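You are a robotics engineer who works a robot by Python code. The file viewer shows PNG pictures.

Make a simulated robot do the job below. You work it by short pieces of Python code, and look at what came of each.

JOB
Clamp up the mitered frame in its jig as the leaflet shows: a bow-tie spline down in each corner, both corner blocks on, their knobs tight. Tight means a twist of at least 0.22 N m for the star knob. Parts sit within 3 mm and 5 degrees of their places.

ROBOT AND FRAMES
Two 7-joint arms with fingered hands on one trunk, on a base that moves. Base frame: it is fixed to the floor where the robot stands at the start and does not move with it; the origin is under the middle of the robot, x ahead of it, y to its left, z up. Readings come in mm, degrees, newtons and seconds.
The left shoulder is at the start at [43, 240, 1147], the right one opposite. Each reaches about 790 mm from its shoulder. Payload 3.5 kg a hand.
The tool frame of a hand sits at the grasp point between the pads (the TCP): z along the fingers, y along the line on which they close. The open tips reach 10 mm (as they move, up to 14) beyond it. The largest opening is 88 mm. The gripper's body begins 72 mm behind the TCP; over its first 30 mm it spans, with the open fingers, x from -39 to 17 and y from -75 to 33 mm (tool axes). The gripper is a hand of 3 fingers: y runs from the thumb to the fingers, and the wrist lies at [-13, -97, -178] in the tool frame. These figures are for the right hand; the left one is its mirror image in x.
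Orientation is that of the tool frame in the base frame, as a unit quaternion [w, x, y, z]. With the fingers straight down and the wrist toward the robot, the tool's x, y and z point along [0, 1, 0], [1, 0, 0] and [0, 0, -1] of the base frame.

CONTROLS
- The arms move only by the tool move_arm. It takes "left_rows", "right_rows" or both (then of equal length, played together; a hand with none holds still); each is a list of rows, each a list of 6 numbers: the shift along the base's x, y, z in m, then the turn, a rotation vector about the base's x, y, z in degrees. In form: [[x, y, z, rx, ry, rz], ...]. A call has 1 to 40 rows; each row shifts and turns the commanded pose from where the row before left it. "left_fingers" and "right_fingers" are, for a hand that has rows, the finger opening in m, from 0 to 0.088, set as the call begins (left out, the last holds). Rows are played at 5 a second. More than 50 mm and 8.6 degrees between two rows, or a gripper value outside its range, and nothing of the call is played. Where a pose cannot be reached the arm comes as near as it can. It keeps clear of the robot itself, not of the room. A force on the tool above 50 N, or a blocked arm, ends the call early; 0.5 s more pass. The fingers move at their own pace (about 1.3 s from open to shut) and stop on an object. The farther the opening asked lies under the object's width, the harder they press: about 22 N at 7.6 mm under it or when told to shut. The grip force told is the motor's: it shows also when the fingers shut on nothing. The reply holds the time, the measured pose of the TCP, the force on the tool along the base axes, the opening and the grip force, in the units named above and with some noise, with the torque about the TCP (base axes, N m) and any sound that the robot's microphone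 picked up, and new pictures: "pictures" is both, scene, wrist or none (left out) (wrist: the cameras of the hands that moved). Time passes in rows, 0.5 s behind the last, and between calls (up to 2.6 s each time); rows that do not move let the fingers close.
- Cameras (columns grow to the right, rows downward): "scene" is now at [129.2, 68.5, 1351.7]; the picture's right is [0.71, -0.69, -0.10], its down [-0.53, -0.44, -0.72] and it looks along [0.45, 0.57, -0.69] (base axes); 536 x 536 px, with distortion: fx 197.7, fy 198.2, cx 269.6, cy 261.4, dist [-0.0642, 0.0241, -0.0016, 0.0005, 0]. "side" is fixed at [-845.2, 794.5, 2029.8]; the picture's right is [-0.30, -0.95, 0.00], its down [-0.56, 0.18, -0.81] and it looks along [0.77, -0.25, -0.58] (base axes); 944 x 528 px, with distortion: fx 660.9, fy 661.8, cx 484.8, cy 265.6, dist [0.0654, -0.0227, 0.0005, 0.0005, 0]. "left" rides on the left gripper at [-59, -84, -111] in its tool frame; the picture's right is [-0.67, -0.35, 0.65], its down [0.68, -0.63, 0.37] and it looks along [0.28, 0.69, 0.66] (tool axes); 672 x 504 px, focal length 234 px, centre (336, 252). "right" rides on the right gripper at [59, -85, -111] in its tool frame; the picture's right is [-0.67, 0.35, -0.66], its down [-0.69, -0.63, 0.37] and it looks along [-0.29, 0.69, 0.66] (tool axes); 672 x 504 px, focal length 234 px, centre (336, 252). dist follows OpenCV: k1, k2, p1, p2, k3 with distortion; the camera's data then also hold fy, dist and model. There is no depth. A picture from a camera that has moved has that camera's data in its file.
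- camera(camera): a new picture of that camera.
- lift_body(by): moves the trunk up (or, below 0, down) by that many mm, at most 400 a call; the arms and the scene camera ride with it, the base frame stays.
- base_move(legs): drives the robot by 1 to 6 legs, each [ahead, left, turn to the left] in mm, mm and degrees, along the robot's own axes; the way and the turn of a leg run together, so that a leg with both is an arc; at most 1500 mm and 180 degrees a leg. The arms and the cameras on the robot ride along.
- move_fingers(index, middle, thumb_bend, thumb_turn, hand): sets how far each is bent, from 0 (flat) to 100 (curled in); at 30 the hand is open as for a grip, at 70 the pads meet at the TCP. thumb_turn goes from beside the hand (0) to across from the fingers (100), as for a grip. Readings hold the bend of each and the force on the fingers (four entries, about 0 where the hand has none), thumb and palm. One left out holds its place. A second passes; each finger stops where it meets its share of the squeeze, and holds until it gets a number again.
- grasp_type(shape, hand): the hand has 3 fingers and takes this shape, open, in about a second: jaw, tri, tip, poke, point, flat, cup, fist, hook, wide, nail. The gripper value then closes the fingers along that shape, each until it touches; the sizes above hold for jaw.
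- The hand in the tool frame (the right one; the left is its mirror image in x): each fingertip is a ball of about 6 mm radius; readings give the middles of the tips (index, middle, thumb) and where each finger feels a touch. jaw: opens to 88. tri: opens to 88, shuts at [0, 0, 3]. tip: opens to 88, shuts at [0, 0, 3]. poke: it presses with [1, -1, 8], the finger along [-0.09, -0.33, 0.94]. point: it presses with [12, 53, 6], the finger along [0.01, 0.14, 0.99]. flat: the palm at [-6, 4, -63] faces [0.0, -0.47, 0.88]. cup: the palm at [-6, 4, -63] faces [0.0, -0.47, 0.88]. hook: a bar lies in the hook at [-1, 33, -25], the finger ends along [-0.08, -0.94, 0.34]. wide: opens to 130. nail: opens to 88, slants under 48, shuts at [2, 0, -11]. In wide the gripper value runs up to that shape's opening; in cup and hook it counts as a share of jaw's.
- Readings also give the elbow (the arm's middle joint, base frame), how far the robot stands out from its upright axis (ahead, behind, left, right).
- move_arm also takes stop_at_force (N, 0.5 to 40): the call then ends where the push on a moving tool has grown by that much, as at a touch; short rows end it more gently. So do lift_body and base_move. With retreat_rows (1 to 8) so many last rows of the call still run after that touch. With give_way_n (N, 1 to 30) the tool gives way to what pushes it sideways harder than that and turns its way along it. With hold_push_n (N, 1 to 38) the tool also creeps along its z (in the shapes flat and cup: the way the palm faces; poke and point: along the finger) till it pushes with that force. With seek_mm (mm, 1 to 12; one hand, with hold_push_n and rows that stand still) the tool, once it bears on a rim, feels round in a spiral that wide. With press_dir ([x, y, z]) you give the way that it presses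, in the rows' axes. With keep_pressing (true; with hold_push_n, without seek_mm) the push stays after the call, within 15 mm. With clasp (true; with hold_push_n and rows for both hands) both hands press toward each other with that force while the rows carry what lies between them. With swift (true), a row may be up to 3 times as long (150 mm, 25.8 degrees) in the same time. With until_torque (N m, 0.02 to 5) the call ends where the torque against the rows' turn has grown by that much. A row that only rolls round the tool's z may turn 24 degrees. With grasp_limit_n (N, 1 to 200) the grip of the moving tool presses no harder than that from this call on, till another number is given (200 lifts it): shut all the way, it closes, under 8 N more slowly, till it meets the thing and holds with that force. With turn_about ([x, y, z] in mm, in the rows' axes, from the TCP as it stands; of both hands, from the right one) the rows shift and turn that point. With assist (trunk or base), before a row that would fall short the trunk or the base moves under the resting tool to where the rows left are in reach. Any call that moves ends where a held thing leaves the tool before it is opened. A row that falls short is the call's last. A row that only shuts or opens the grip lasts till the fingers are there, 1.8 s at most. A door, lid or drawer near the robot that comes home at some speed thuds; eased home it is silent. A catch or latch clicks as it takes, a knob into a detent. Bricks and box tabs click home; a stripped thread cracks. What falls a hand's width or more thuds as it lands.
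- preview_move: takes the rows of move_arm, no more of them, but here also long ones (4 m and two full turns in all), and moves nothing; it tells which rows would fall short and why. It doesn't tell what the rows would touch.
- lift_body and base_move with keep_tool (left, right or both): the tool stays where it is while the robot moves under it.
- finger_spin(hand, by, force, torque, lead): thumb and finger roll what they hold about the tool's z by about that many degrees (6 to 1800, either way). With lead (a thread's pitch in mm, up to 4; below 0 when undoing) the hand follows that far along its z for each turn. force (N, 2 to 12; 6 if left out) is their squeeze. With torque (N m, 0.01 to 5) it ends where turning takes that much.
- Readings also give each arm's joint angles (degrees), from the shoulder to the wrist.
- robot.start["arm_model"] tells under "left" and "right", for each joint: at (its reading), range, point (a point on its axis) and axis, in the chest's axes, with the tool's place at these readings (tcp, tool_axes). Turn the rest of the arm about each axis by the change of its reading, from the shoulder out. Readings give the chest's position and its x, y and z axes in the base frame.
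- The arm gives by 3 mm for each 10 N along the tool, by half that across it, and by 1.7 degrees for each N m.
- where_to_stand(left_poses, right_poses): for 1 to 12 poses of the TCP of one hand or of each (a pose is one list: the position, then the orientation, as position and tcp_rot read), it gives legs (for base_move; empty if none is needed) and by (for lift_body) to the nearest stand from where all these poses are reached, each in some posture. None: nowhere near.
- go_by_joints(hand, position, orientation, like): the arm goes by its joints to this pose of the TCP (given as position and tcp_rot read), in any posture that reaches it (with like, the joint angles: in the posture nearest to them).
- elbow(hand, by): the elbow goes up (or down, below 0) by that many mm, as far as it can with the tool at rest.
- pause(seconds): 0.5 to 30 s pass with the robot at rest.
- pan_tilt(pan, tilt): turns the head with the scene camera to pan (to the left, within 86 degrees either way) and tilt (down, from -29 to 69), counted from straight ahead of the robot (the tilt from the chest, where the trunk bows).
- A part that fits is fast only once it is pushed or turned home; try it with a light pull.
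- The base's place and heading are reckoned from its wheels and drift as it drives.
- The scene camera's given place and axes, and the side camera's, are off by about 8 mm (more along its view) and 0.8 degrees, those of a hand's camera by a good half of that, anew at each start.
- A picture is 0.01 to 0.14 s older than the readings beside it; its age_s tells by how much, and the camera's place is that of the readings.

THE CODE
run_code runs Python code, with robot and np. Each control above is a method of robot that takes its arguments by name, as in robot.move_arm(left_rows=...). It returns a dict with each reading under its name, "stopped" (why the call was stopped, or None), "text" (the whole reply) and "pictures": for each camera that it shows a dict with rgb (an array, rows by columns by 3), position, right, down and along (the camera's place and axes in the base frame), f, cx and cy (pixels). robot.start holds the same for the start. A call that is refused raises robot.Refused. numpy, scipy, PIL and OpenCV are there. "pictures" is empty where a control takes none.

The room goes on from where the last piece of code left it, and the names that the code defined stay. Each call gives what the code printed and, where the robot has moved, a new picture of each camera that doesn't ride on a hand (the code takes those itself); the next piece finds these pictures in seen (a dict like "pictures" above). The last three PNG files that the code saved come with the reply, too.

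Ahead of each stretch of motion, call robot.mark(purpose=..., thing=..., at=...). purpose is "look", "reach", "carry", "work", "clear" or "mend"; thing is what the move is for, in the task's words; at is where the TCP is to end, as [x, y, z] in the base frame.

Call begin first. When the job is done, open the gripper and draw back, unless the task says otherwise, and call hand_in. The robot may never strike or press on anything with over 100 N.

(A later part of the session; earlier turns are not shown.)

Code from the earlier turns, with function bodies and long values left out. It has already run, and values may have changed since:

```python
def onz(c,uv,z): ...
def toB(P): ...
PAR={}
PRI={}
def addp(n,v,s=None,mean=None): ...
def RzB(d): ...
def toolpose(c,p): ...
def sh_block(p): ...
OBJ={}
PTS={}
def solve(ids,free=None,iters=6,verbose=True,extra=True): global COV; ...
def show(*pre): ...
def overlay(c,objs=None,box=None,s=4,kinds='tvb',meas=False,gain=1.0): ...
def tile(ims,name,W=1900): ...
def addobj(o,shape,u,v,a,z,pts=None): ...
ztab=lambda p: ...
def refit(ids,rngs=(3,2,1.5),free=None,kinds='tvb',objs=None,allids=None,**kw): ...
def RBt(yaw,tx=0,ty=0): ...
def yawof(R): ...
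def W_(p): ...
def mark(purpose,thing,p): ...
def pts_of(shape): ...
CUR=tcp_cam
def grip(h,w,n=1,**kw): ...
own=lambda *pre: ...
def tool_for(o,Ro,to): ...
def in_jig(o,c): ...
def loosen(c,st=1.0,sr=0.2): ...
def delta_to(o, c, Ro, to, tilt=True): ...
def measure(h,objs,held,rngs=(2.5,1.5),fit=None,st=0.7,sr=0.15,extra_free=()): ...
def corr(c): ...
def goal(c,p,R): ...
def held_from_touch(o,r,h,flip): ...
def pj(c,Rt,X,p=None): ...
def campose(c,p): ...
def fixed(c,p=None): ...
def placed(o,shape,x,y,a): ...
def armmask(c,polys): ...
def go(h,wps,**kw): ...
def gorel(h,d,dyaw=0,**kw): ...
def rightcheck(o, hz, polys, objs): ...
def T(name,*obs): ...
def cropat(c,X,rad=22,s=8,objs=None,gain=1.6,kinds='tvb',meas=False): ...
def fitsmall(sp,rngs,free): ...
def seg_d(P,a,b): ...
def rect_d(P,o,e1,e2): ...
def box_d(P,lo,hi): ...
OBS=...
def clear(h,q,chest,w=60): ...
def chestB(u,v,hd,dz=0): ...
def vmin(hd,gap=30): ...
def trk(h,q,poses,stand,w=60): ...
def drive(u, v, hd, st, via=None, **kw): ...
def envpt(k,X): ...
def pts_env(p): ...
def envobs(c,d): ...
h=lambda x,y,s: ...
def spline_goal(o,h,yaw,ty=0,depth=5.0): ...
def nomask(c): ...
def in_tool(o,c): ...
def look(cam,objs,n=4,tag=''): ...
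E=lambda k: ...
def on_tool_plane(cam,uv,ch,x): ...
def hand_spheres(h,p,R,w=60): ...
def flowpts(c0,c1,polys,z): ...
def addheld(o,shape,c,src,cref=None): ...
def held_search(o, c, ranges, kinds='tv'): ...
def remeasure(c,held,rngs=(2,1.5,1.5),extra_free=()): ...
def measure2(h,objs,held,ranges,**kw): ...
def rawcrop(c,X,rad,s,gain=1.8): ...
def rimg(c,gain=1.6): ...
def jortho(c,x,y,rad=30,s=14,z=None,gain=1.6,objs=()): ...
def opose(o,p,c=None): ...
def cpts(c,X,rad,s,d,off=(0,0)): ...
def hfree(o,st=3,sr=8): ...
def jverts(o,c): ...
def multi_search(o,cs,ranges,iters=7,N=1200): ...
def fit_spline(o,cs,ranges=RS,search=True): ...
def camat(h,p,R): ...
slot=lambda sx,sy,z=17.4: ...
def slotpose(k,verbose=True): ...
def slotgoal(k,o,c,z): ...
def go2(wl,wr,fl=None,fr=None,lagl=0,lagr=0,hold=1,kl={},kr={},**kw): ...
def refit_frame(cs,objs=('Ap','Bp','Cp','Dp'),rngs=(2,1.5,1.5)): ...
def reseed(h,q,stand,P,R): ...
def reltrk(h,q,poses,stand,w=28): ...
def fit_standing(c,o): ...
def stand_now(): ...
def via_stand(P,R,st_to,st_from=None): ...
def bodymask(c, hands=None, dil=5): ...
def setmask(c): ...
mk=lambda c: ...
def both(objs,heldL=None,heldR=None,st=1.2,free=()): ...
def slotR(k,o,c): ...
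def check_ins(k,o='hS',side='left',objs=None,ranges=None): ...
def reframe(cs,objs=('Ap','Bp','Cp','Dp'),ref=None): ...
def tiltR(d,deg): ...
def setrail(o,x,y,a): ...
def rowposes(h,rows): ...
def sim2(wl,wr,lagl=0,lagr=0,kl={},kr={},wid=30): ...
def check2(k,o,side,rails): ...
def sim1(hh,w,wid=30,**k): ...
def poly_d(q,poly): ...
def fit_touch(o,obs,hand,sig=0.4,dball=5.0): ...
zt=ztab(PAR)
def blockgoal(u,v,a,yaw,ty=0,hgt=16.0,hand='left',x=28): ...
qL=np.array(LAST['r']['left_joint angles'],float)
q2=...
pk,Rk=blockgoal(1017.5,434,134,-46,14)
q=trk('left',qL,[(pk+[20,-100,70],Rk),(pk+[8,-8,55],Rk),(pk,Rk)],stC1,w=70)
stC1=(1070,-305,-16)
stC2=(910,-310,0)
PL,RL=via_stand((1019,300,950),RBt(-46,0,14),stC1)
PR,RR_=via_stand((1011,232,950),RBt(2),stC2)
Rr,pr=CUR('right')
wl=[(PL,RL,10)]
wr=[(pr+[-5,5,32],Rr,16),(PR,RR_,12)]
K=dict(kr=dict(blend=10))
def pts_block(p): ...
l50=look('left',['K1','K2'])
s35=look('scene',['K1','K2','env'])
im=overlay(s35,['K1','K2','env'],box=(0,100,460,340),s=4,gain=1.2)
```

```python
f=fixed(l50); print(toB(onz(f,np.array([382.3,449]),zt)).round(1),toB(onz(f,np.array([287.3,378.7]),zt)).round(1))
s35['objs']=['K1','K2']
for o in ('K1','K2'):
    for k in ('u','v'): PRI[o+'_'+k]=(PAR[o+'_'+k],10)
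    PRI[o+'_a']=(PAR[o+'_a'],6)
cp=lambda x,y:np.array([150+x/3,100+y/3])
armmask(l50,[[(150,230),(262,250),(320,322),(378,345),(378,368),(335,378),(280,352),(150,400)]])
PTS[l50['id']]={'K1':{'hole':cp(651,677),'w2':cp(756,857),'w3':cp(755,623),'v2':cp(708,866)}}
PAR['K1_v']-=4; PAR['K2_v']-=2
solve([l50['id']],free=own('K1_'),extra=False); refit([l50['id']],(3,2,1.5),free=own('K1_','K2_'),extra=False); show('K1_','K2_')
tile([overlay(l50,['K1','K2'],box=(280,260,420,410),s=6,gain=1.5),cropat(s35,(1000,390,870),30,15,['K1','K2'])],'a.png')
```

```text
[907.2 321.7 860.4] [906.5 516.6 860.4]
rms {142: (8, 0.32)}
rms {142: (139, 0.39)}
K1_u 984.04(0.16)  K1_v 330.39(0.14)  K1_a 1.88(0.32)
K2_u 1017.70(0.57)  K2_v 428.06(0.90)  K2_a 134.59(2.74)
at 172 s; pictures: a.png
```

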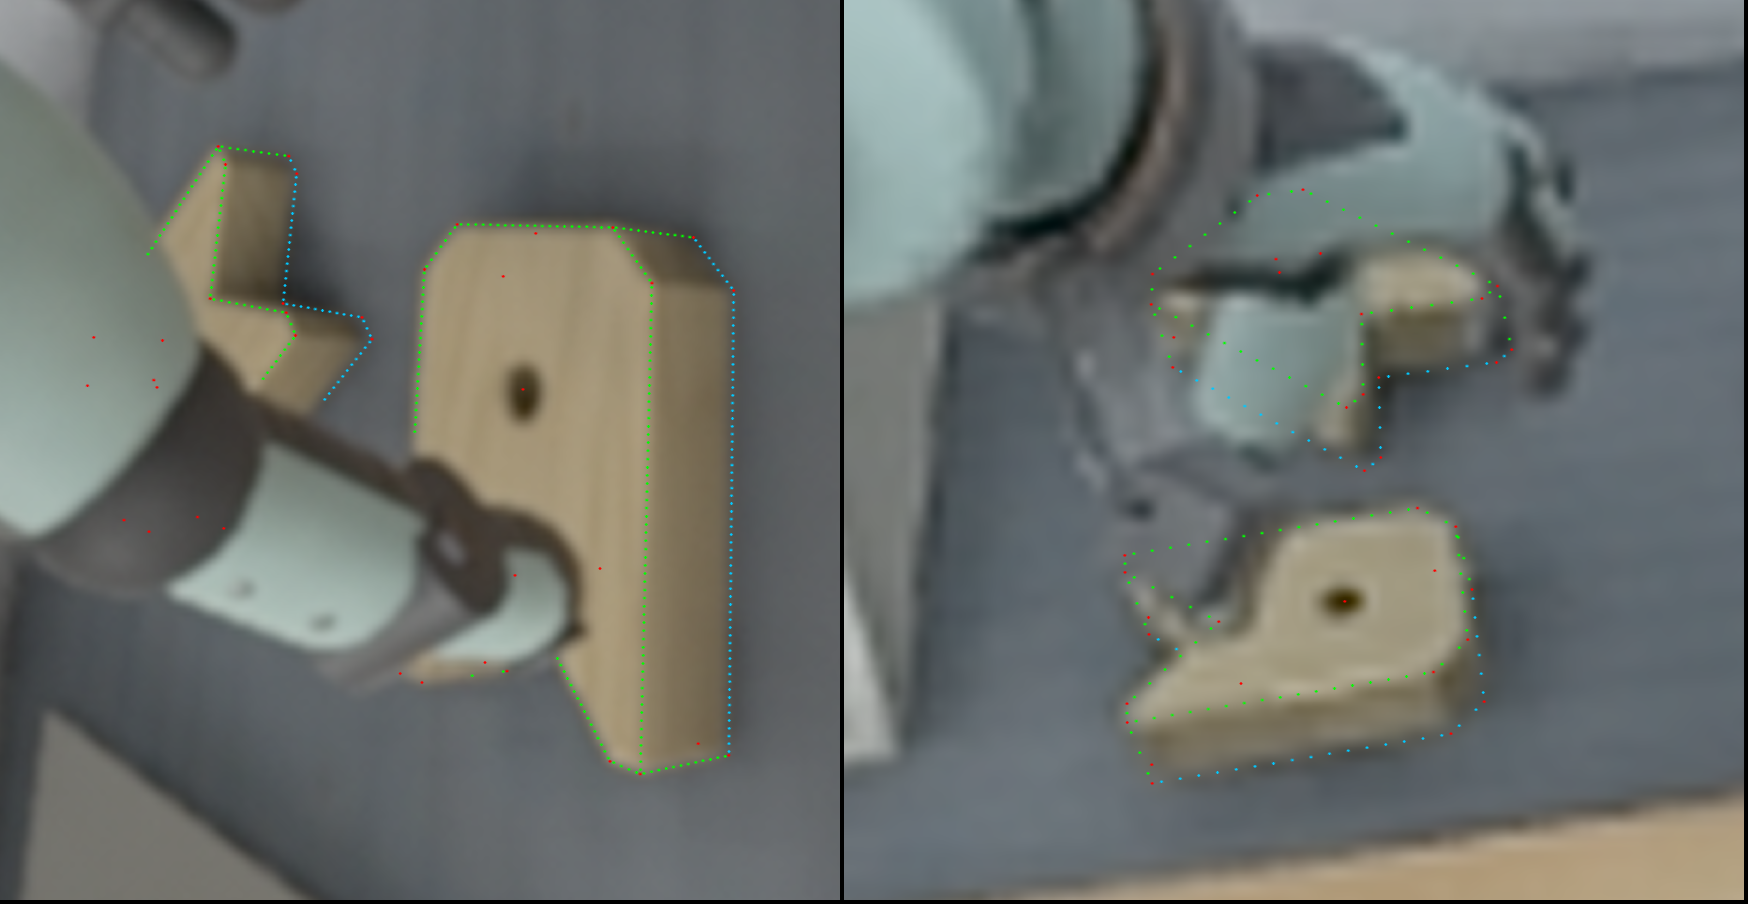

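```python
pk,Rk=blockgoal(PAR['K2_u'],PAR['K2_v'],PAR['K2_a'],PAR['K2_a']-180,14); g,Rg=goal(l50,pk,Rk)
mark('reach','corner block (far)',g)
w=[(g+[12,-25,56],Rg,36),(g+[3,-3,32],Rg,14)]
sim1('left',w,wid=72,blend=14)
go('left',w,blend=14,hold=1)
l51=look('left',['K1','K2']); nomask(l51)
XK=opose('K2',PAR)[1]+[-12,12,10]
tile([cropat(l51,XK,80,6,['K2'],gain=1.5),cropat(l51,XK,80,6,None,gain=1.5)],'a.png')
```

```text
rows 8 {'leafM': 33}
t 173.9 left p [1000.9  443.6  907.6] yaw -45.58 zax [-0.17  0.17] | cam [1001.5  442.7  909.1] -45.64 | F [ 0.4  0.2 -0.6] T [ 0.02  0.   -0.03] w 69.5 g 0.0 q [ 65  44 -38  62  75 -68   7] stopped None
  >> left joints allow a turn about the tool's z of: [30.0, -100.0]
at 174 s; pictures: scene, side, a.png
```

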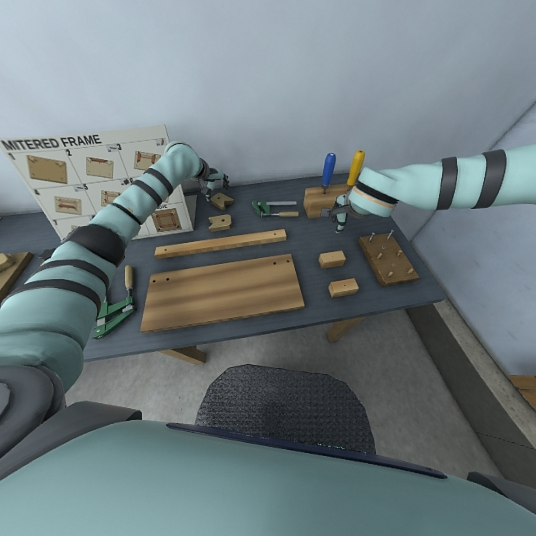

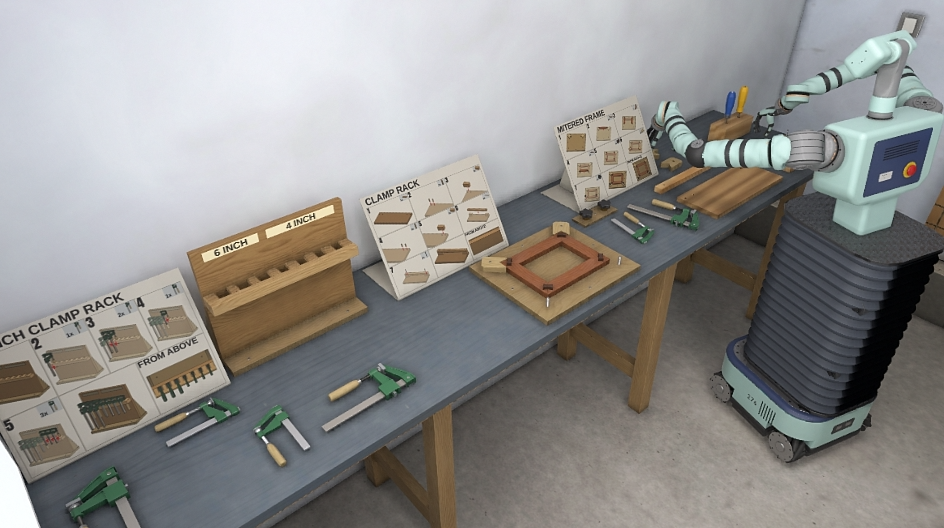

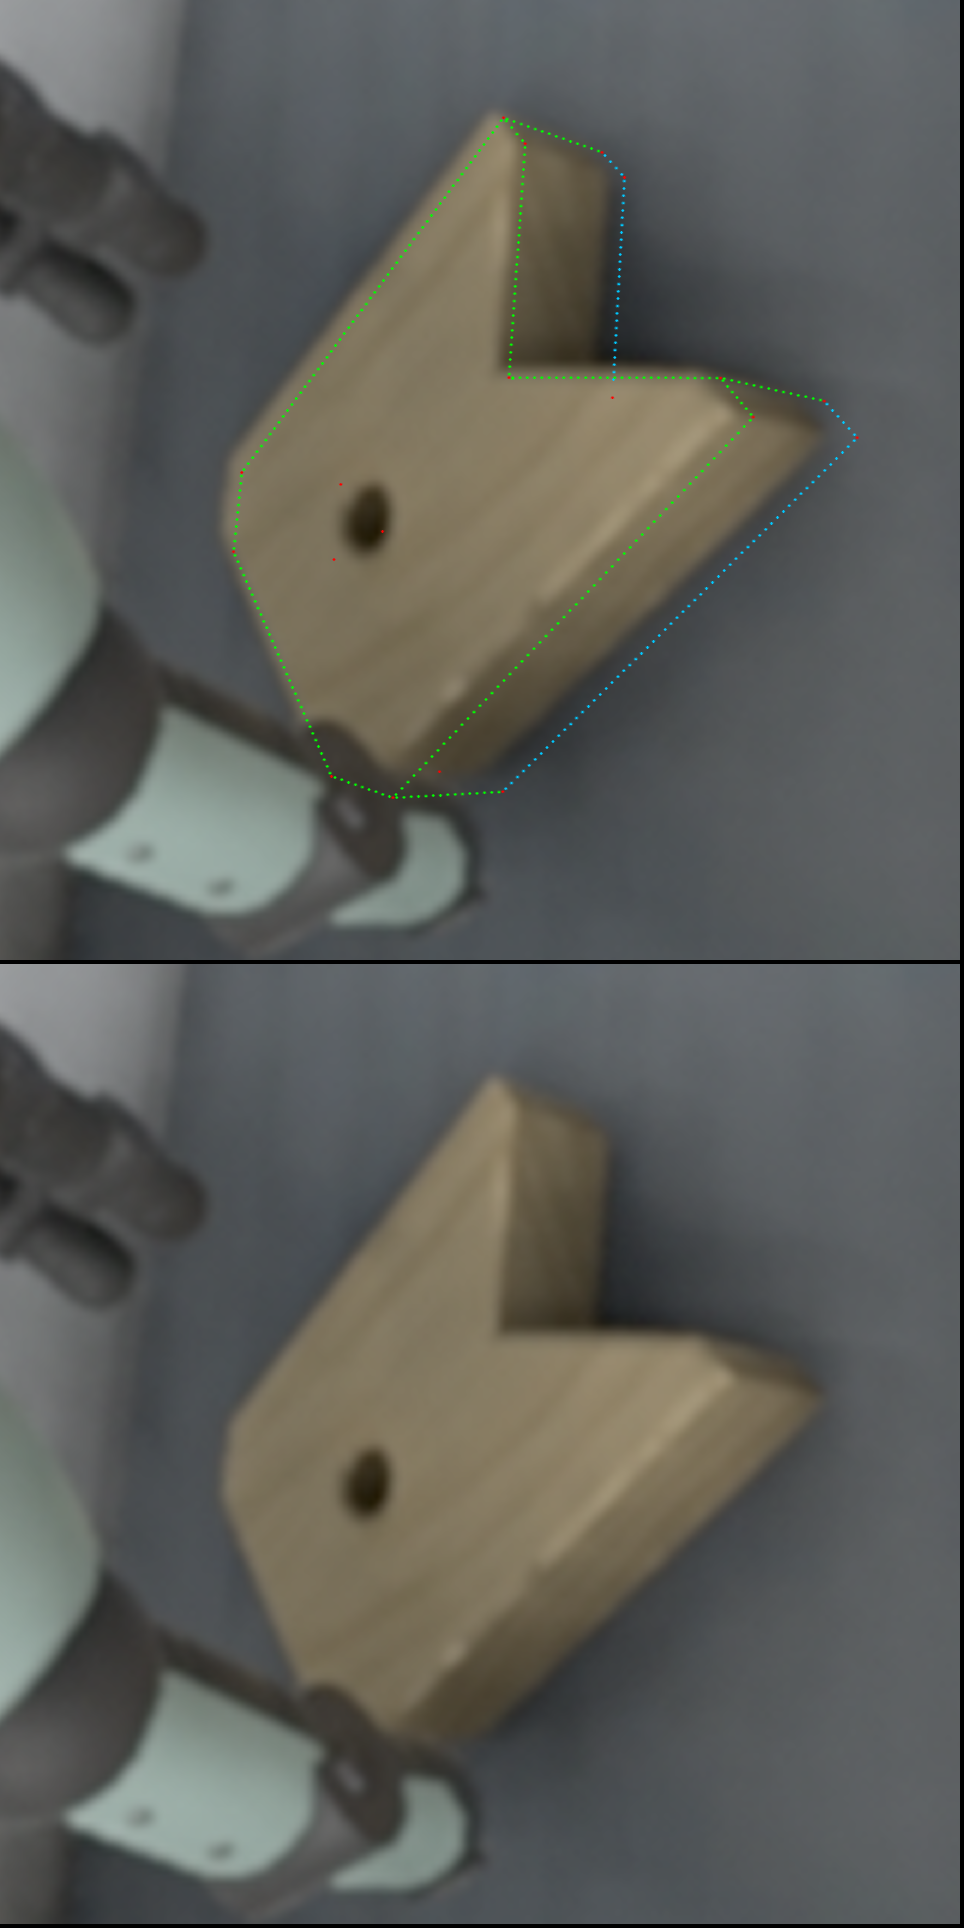

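```python
PTS[l51['id']]={'K2':cpts(l51,XK,80,6,{'hole':(367,519),'v0':(499,370),'w8':(827,430),'v7':(735,410),'w1':(610,175),'v3':(230,458),'v4':(222,535)})}
R_,t_=opose('K2',PAR); P=OBJ['K2']['pts'](PAR); Rt=campose(l51,PAR); pr_={k:pj(l51,Rt,R_@np.array(v)+t_) for k,v in P.items()}
PTS[l51['id']]['K2']={('hole' if n=='hole' else min((k for k in pr_ if k[0]==n[0]),key=lambda k:np.linalg.norm(pr_[k]+[-2.5,-1.8]-q))):q for n,q in PTS[l51['id']]['K2'].items()}; print(list(PTS[l51['id']]['K2']))
loosen(l51,2,0.1); l51['fit']=['K2']; i=l51['id']
solve([i],free=own('K2_'),extra=False)
armmask(l51,[[tuple(v) for v in cpts(l51,XK,80,6,dict(a=(0,600),b=(330,705),c=(400,770),d=(480,820),e=(480,950),f=(0,950))).values()]])
refit([i],(2,1.5,1.5),free=own('K2_','p%d_tz'%i,'kS','kY'),extra=False); show('K2_','p%d_t'%i,'kS','kY')
tile([cropat(l51,XK,80,6,['K2'],gain=1.5)],'a.png')
```

```text
['hole', 'v0', 'w7', 'v7', 'w1', 'v3', 'v4']
rms {144: (14, 0.25)}
rms {144: (167, 0.3)}
rms {144: (167, 0.3)}
K2_u 1018.73(0.09)  K2_v 430.56(0.31)  K2_a 133.50(0.17)
p144_tx 0.00(0.00)  p144_ty 0.00(0.00)  p144_tz 0.08(0.33)
kS 28.16(0.36)
kY -0.03(0.23)
at 174 s; pictures: a.png
```

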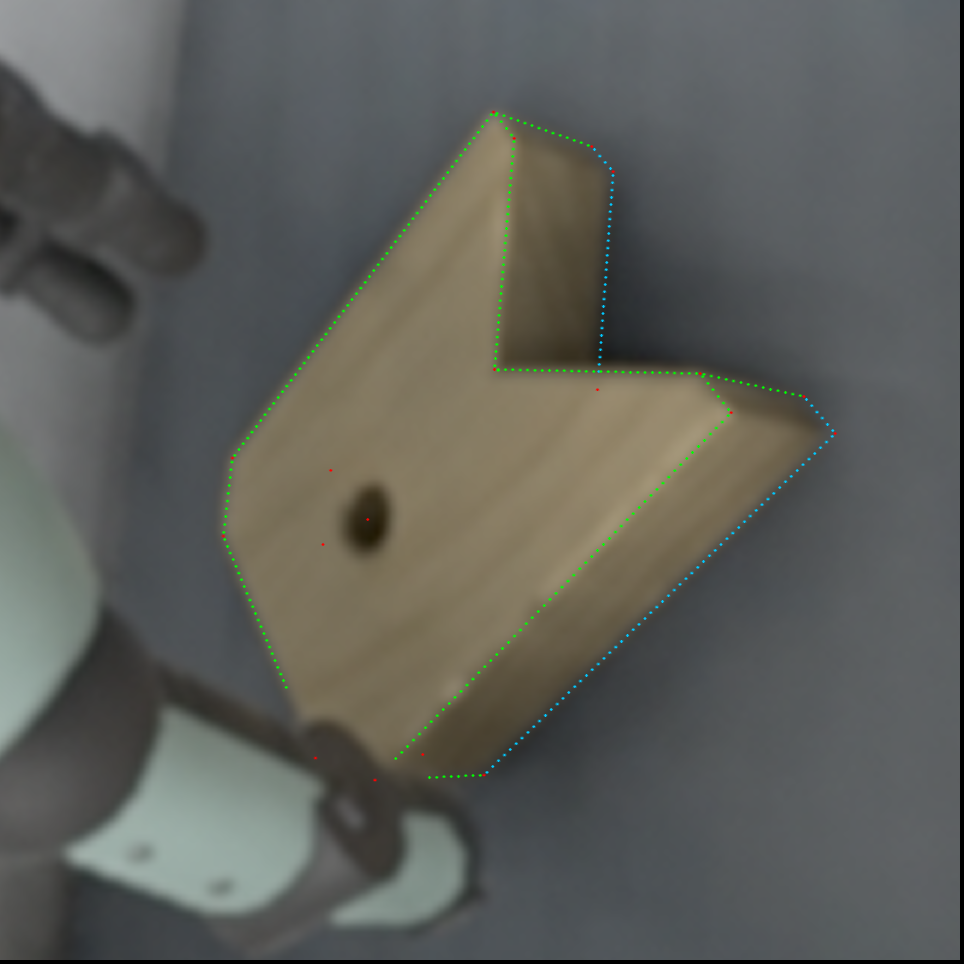

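```python
pk,Rk=blockgoal(PAR['K2_u'],PAR['K2_v'],PAR['K2_a'],PAR['K2_a']-180,14,hgt=16.0,x=26.5); g,Rg=goal(l51,pk,Rk)
mark('reach','corner block (far)',g)
go('left',[(g+[0,0,12],Rg,12),(g,Rg,6)],blend=4,hold=0)
grip('left',0,n=3,grasp_limit_n=200)
l52=look('left',['K2']); nomask(l52)
tile([cropat(l52,XK,90,5,['K2'],gain=1.5)],'a.png'); print(toolpose(l52,PAR)[1]-pk)
```

```text
t 175.2 left p [1000.6  449.6  875.1] yaw -46.05 zax [-0.17  0.18] | cam [1000.4  449.7  876.3] -46.13 | F [-0.2 -0.1  0.5] T [-0.   -0.03  0.04] w 69.5 g 0.2 q [ 64  42 -38  56  73 -64   2] stopped None
  >> left joints allow a turn about the tool's z of: [30.0, -100.0]
t 176.9 left p [1000.7  449.6  875.4] yaw -46.07 zax [-0.17  0.18] | cam [1000.5  449.7  876.7] -46.12 | F [-0.7 -0.2  0.1] T [-0.02 -0.02  0.03] w 42.8 g 22.1 q [ 64  42 -38  56  73 -64   2] stopped None
  >> left_mean force: [0.13, 0.05, 0.02]
  >> left_touch: [[-3.7, 27.1, 3.5], [9.7, 26.5, 3.6], [0.2, -24.4, 4.1]]
  >> right_mean force: [0.09, -0.03, 0.04]
  >> left joints allow a turn about the tool's z of: [30.0, -100.0]
  tips [[-3.3, 30.5, 3.0], [9.6, 31.3, 2.4], [-0.5, -28.0, 2.8]] ff [14.0, 7.5, 0.0, 0.0, 21.3, 0.0]
[-1.39  1.38  0.68]
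at 177 s; pictures: scene, side, a.png
```

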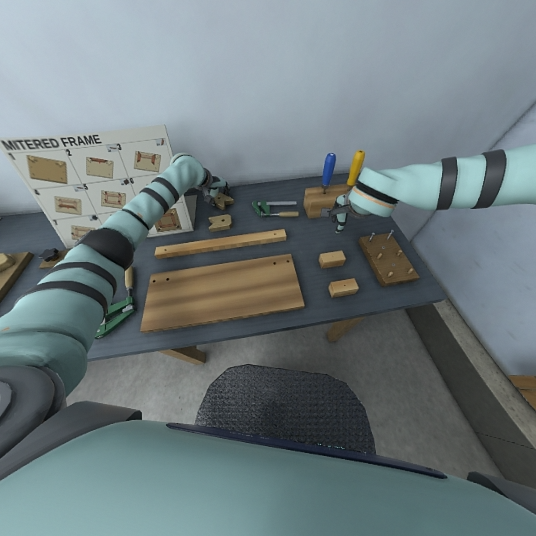

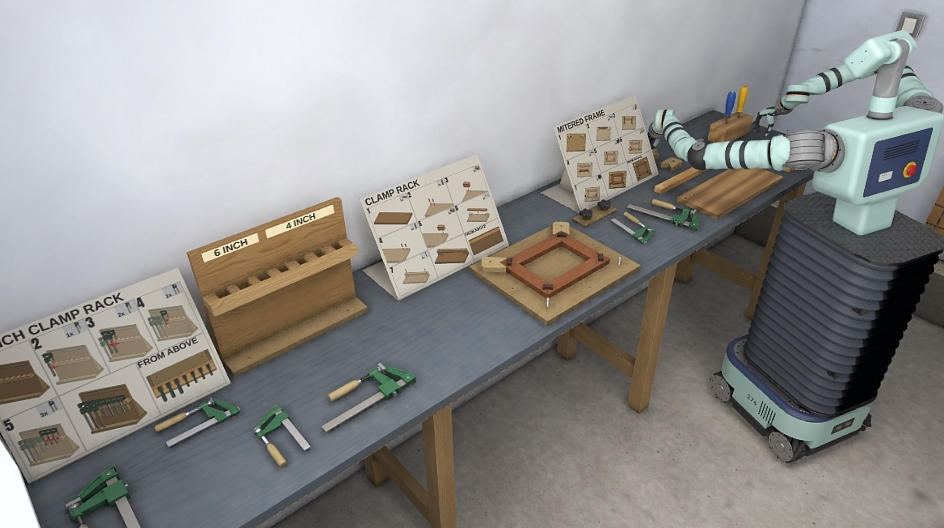

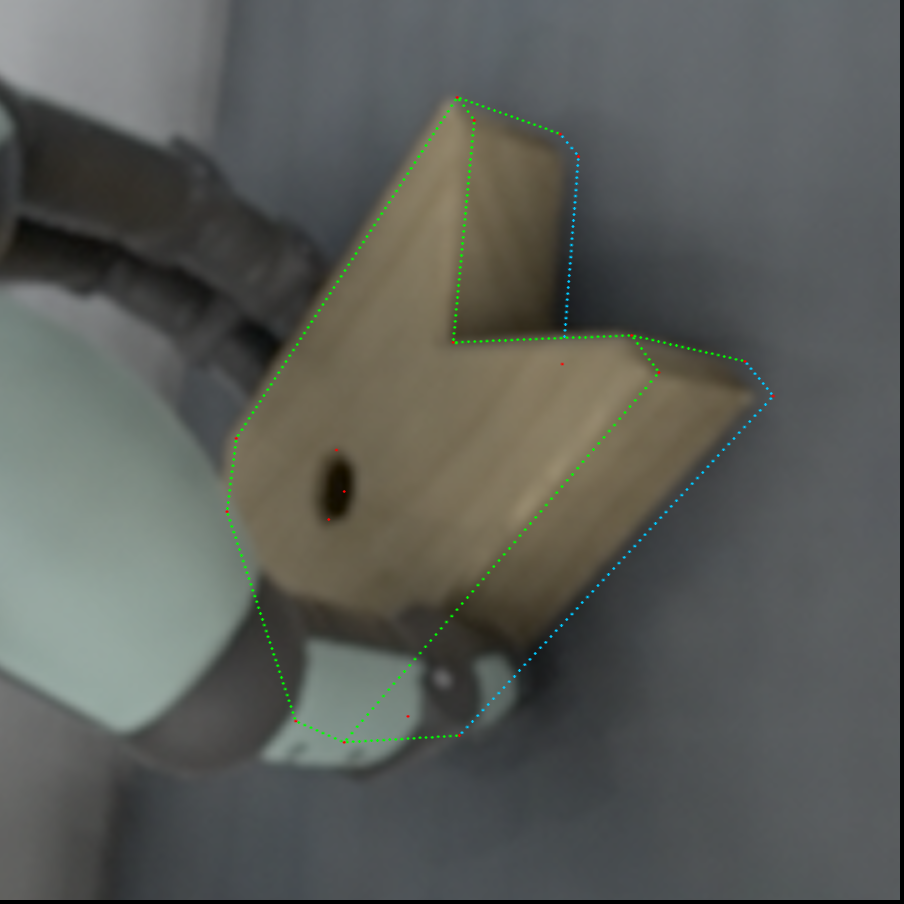

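```python
def regK(o,c,src):
    addheld(o,sh_block,c,src); OBJ[o]['pts']=pts_block
regK('hK2',l52,'K2'); l52['objs']=['hK2']; l52['fit']=['hK2']
HAND_L=[[(236,255),(300,275),(330,335),(372,338),(385,372),(340,380),(250,370)]]
stD=(340,-425,8)
PL,RL=via_stand((37,40,950),RBt(45,0,14),stD); print(PL.round(0),yawof(RL))
R0_,p0=CUR('left'); w=[(p0+[6,-8,55],R0_,20),(p0+[10,-90,74],RzB(15)@R0_,36),(PL,RL,36)]
sim1('left',w,wid=52,blend=22)
mark('carry','corner block (front left)',(37,40,950))
go('left',w,blend=22,hold=0)
mark('reach','corner block (near)',(1011,330,876))
r=drive(*stC2,8); print(np.round(stand_now(),1),r['left_width'])
r78=look('right',['K1']); nomask(r78); s36=look('scene',['K1'])
XK=opose('K1',PAR)[1]+[15,0,10]
tile([cropat(r78,XK,80,6,['K1'],gain=1.5),cropat(s36,XK,30,15,['K1'])],'a.png'); print(toolpose(r78,PAR)[1].round(1))
```

```text
[994. 240. 950.] 20.921330620656292
rows 13 {'leafM': 25}
t 179.8 left p [995.  238.8 947. ] yaw 20.75 zax [-0.22 -0.08] | cam [993.6 239.  947.3] 20.75 | F [ 0.4 -0.1 -0.4] T [-0.02 -0.    0.  ] w 42.1 g 22.0 q [  76   56  -64  112  108 -146  154] stopped None
  >> left_touch: [[-3.7, 26.7, 2.5], [8.7, 27.1, 2.8], [-0.1, -25.1, 3.1]]
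  >> left joints allow a turn about the tool's z of: [160.0, -50.0]
legs [[-25.4, 169.4, 16.1]]
t 181.8 stopped None base [465.7, -736.9, 24.5] [ 911.94 -316.86]
  >> left_touch: [[-4.2, 26.7, 3.0], [9.5, 26.7, 3.2], [0.0, -24.4, 2.8]]
[ 910.3 -312.6    0.1] 42.1
[1012.2  229.4  949.9]
at 182 s; pictures: scene, side, a.png
```

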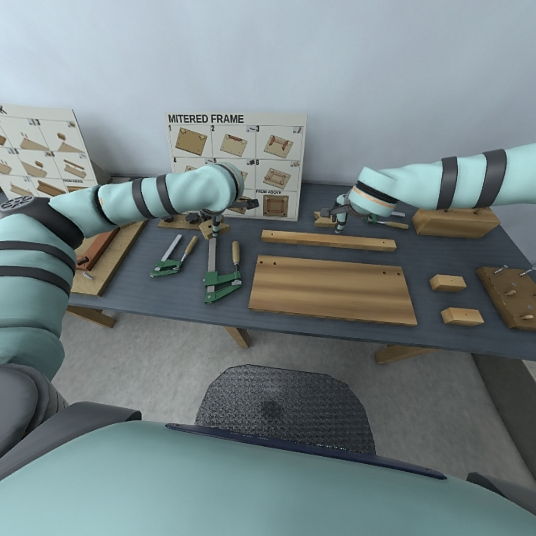

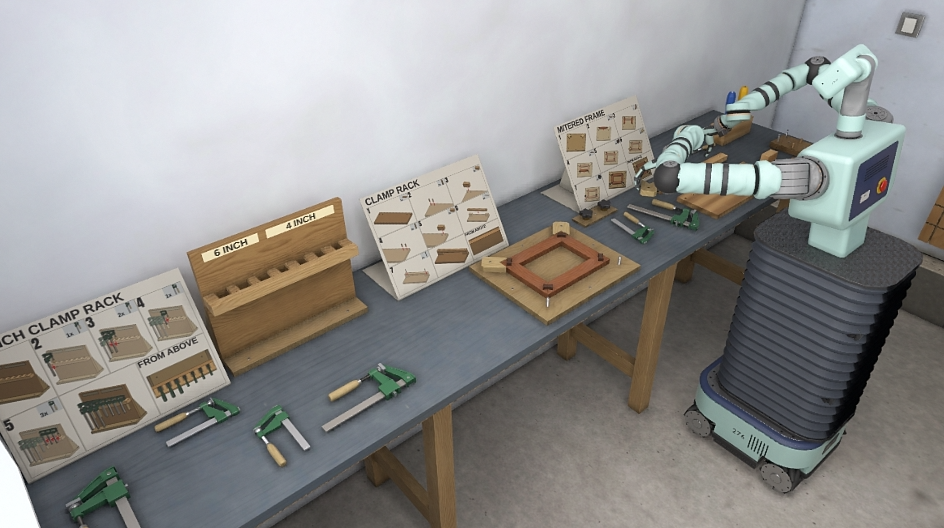

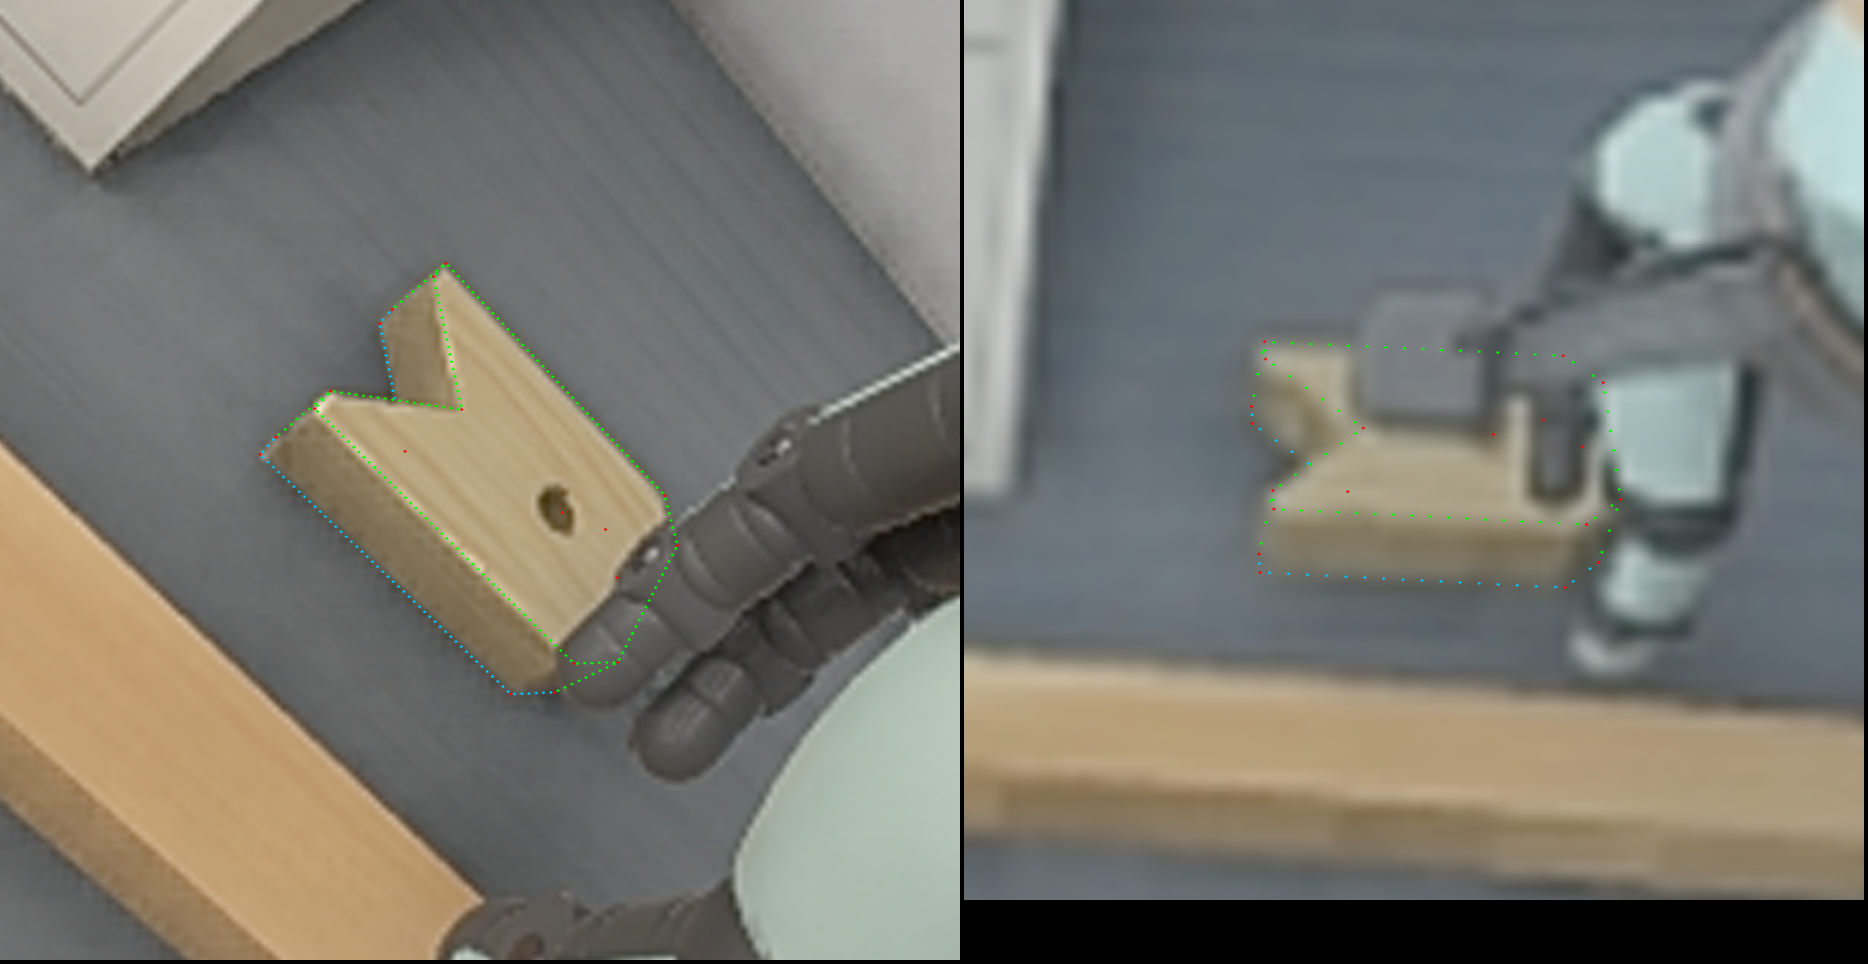

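```python
import inspect
print(pts_block(PAR))
show('K1_','hK2_','k')
print(CUR('right'), CUR('left'))
u,v,a=PAR['K1_u'],PAR['K1_v'],PAR['K1_a']
g,Rg=blockgoal(u,v,a,yaw=a,ty=0,hgt=16,hand='right',x=26.5)
print(g,Rg)
gp,gR=goal(r78,g,Rg); print(gp)
print(list(OBS))
sim1('right',[(gp+[0,-8,40],gR),(gp,gR,12)],72)
print(sh_block(PAR))
a1=overlay(r78,['K1'],box=(0,0,672,504),s=2,gain=1.4)
from PIL import Image
Image.fromarray(a1).save('/tmp/a.png')
```

```text
{'v0': (np.float64(0.0), np.float64(0.0), np.float64(19.30214164635545)), 'v1': (np.float64(-20.47342860200763), np.float64(-20.47342860200763), np.float64(19.30214164635545)), 'v2': (np.float64(-20.47342860200763), np.float64(-26.038702133722186), np.float64(19.30214164635545)), 'v3': (np.float64(45.76895697688011), np.float64(-26.038702133722186), np.float64(19.30214164635545)), 'v4': (np.float64(53.8201679957747), np.float64(-17.98749111482759), np.float64(19.30214164635545)), 'v5': (np.float64(53.8201679957747), np.float64(17.98749111482759), np.float64(19.30214164635545)), 'v6': (np.float64(45.76895697688011), np.float64(26.038702133722186), np.float64(19.30214164635545)), 'v7': (np.float64(-20.47342860200763), np.float64(26.038702133722186), np.float64(19.30214164635545)), 'v8': (np.float64(-20.47342860200763), np.float64(20.47342860200763), np.float64(19.30214164635545)), 'w0': (np.float64(0.0), np.float64(0.0), 0.0), 'w1': (np.float64(-20.47342860200763), np.float64(-20.47342860200763), 0.0), 'w2': (np.float64(-20.47342860200763), np.float64(-26.038702133722186), 0.0), 'w3': (np.float64(45.76895697688011), np.float64(-26.038702133722186), 0.0), 'w4': (np.float64(53.8201679957747), np.float64(-17.98749111482759), 0.0), 'w5': (np.float64(53.8201679957747), np.float64(17.98749111482759), 0.0), 'w6': (np.float64(45.76895697688011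), np.float64(26.038702133722186), 0.0), 'w7': (np.float64(-20.47342860200763), np.float64(26.038702133722186), 0.0), 'w8': (np.float64(-20.47342860200763), np.float64(20.47342860200763), 0.0), 'hole': (np.float64(28.156515251340384), np.float64(-0.025151466976201894), np.float64(19.30214164635545))}
K1_u 984.04(0.00)  K1_v 330.39(0.00)  K1_a 1.88(0.00)
hK2_u -29.68(0.00)  hK2_v -0.10(0.00)  hK2_z 9.21(0.00)  hK2_a 0.37(0.00)  hK2_rx -0.05(0.00)  hK2_ry -14.35(0.00)
kS 28.16(0.36)  kY -0.03(0.23)
(array([[-1.  , -0.04, -0.  ],
       [-0.04,  1.  , -0.01],
       [ 0.  , -0.01, -1.  ]]), array([1012.18,  229.39,  949.92])) (array([[-0.78, -0.6 , -0.19],
       [-0.58,  0.8 , -0.15],
       [ 0.24, -0.01, -0.97]]), array([672.55, 192.25, 947.42]))
[1009.23  331.21  876.43] [[-1.   -0.03  0.  ]
 [-0.03  1.    0.  ]
 [ 0.    0.   -1.  ]]
[1009.23  331.21  876.43]
['wall', 'blue', 'yellow', 'sdblock', 'leafM', 'leafR', 'rwall']
rows 7 {}
[(array([[  0.  ,   0.  ],
       [-20.47, -20.47],
       [-20.47, -26.04],
       [ 45.77, -26.04],
       [ 53.82, -17.99],
       [ 53.82,  17.99],
       [ 45.77,  26.04],
       [-20.47,  26.04],
       [-20.47,  20.47]]), 0.0, np.float64(19.30214164635545))]
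at 182 s; pictures: a.png
```

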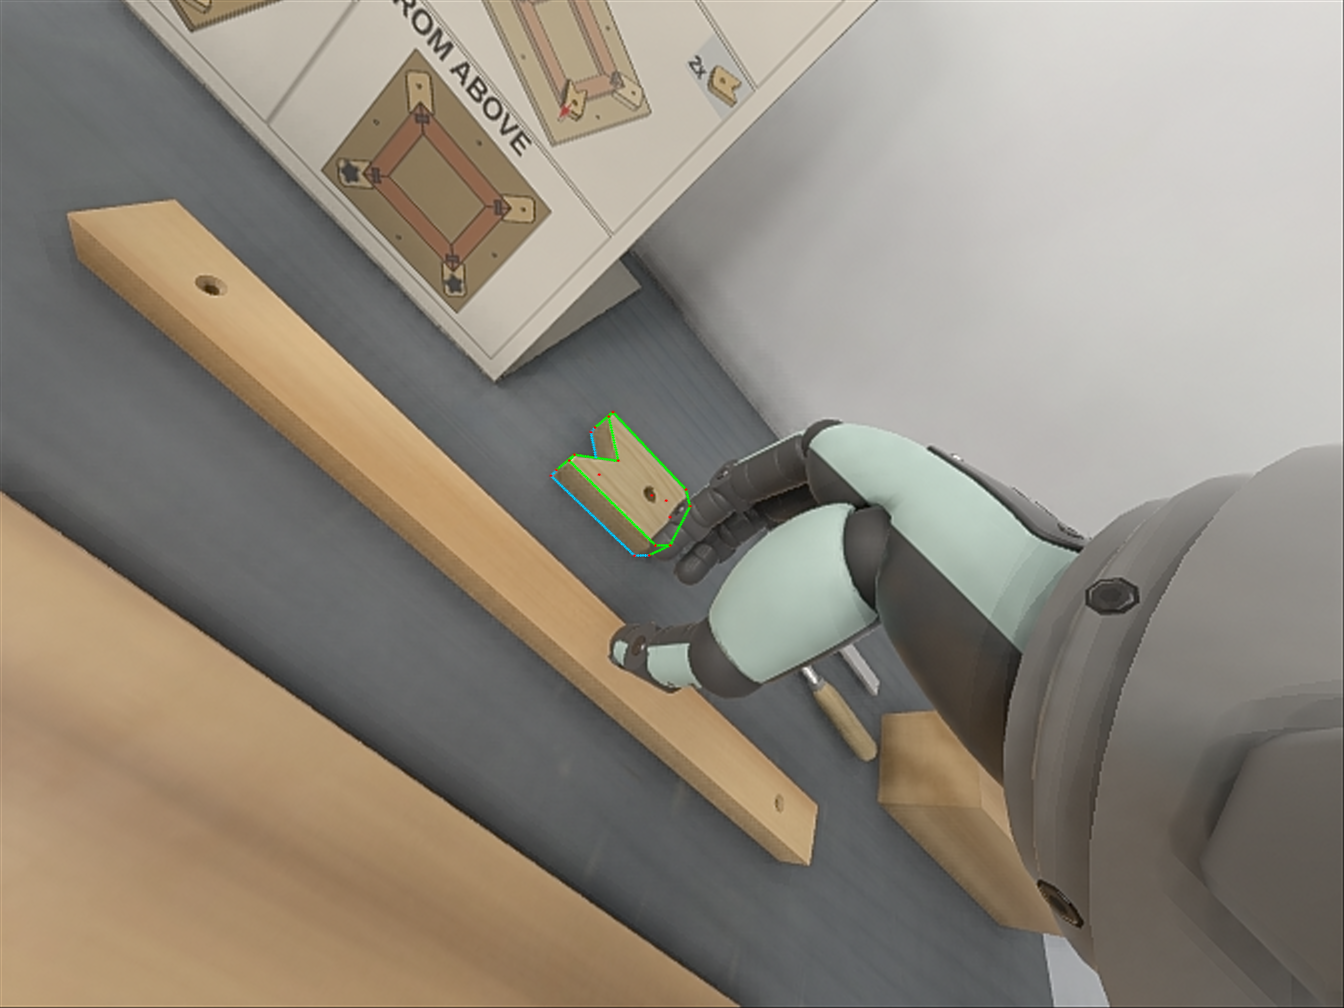

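```python
mark('reach','corner block',gp)
r=go('right',[(gp+[0,-6,42],gR),(gp,gR,14)],fingers=72)
r79=look('right',['K1']); nomask(r79)
print(toolpose(r79,PAR)[1])
XK=np.array([PAR['K1_u']+20,PAR['K1_v'],zt+15])
tile([cropat(r79,XK,110,5,['K1'],gain=1.5)],'/tmp/a.png') if False else Image.fromarray(cropat(r79,XK,110,5,['K1'],gain=1.5)).save('/tmp/a.png')
```

```text
t 183.7 right p [1008.5  332.5  877.3] yaw 1.61 zax [-0.01 -0.  ] | cam [1009.5  331.   878.3] 1.77 | F [-0.9  0.1 -0.4] T [0.01 0.02 0.03] w 72.5 g 0.0 q [  96   40 -100   78 -134   56 -120] stopped None
  >> left_touch: [[-4.6, 26.9, 3.2], [10.7, 26.8, 3.6], [0.2, -25.0, 2.8]]
  >> right joints allow a turn about the tool's z of: [70.0, -30.0]
[1009.52  331.04  878.34]
at 184 s; pictures: scene, side, a.png
```

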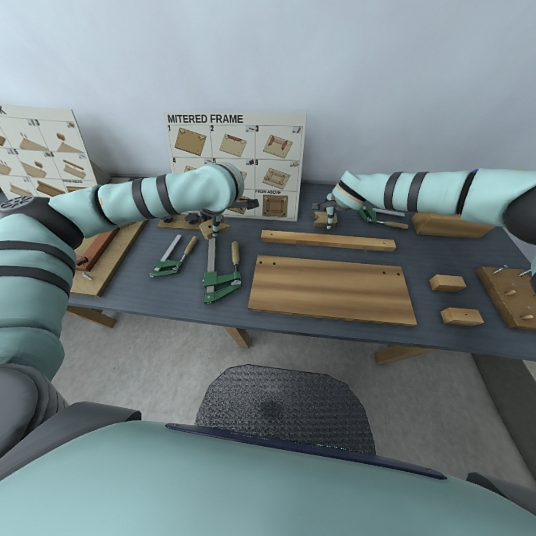

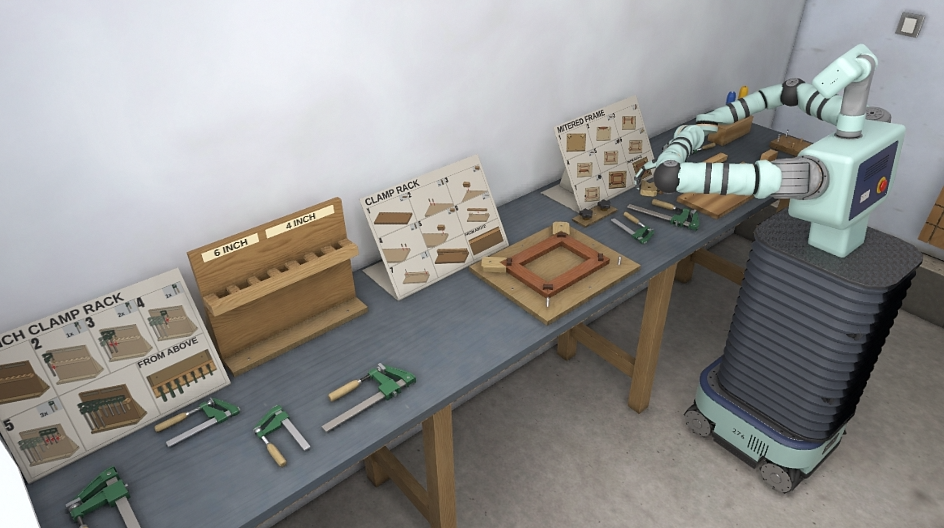

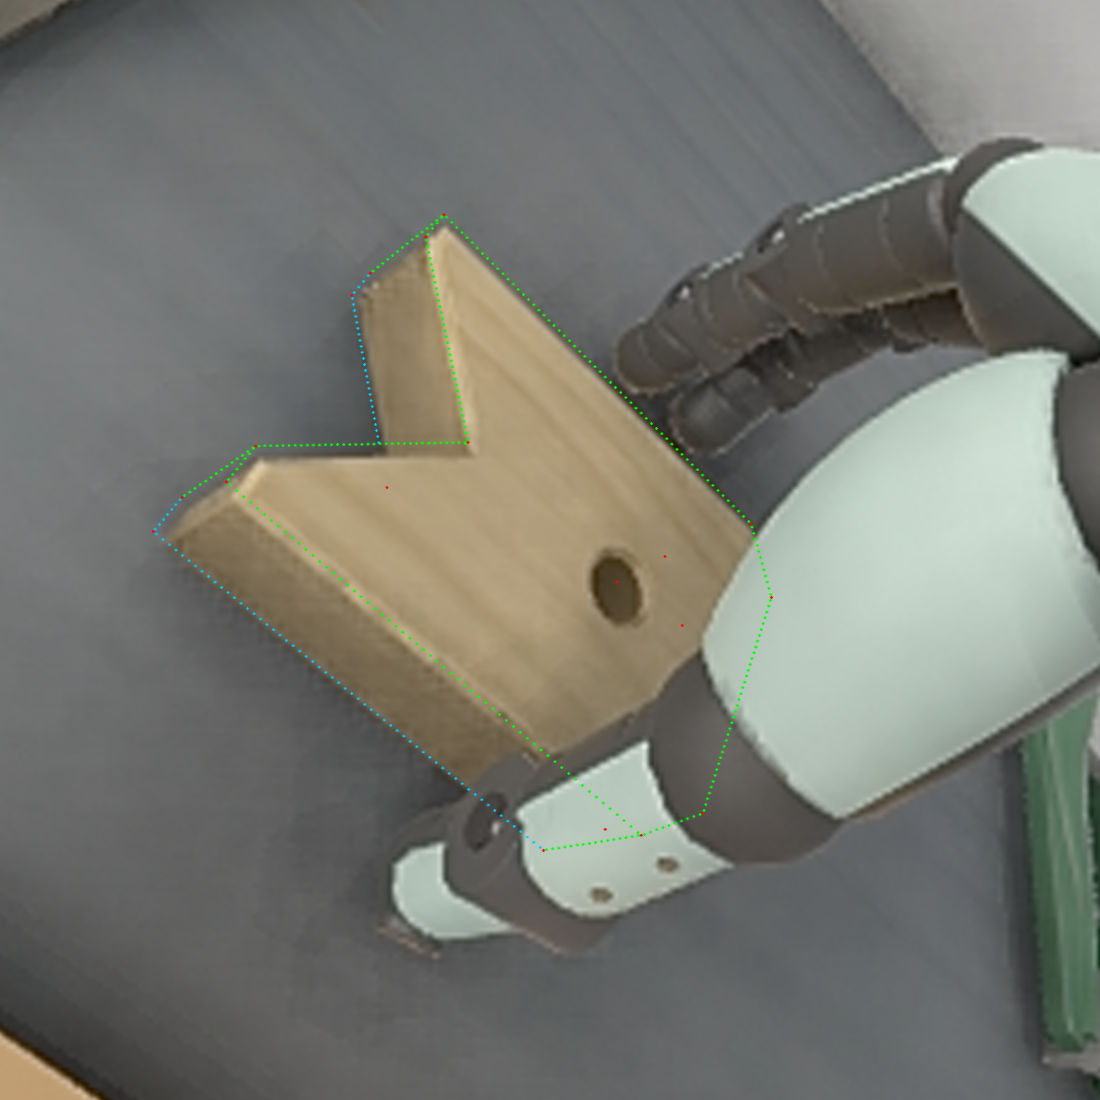

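```python
setmask(r79)
PTS[r79['id']]={'K1':cpts(r79,XK,110,5,{'v0':(474,456),'v1':(262,462),'v2':(235,494),'v8':(431,240),'v7':(446,229),'hole':(617,588),'w2':(168,540)})}
loosen(r79,1.5,0.2)
for k,s in (('u',3),('v',3),('a',2)): PRI['K1_'+k]=(PAR['K1_'+k],s)
solve([r79['id']],free=own('K1_','p%d_'%r79['id']),extra=False)
refit([r79['id']],(3,2),free=own('K1_','p%d_'%r79['id']),extra=False)
show('K1_','p%d_'%r79['id'])
Rt,tt=toolpose(r79,PAR); Ro,to=opose('K1',PAR)
print('TCP in block',(Ro.T@(tt-to)).round(1), yawof(Rt))
Image.fromarray(cropat(r79,XK,110,5,['K1'],gain=1.5)).save('/tmp/a.png')
```

```text
rms {149: (14, 0.66)}
rms {149: (139, 0.34)}
K1_u 985.27(1.40)  K1_v 330.04(1.37)  K1_a 2.09(0.28)
p149_tx -0.31(1.35)  p149_ty 0.08(1.34)  p149_tz 1.63(0.57)  p149_rx -0.18(0.17)  p149_ry 0.03(0.18)  p149_rz 0.01(0.20)
TCP in block [23.9 -0.1 19.2] 1.7817369269659122
at 184 s; pictures: a.png
```

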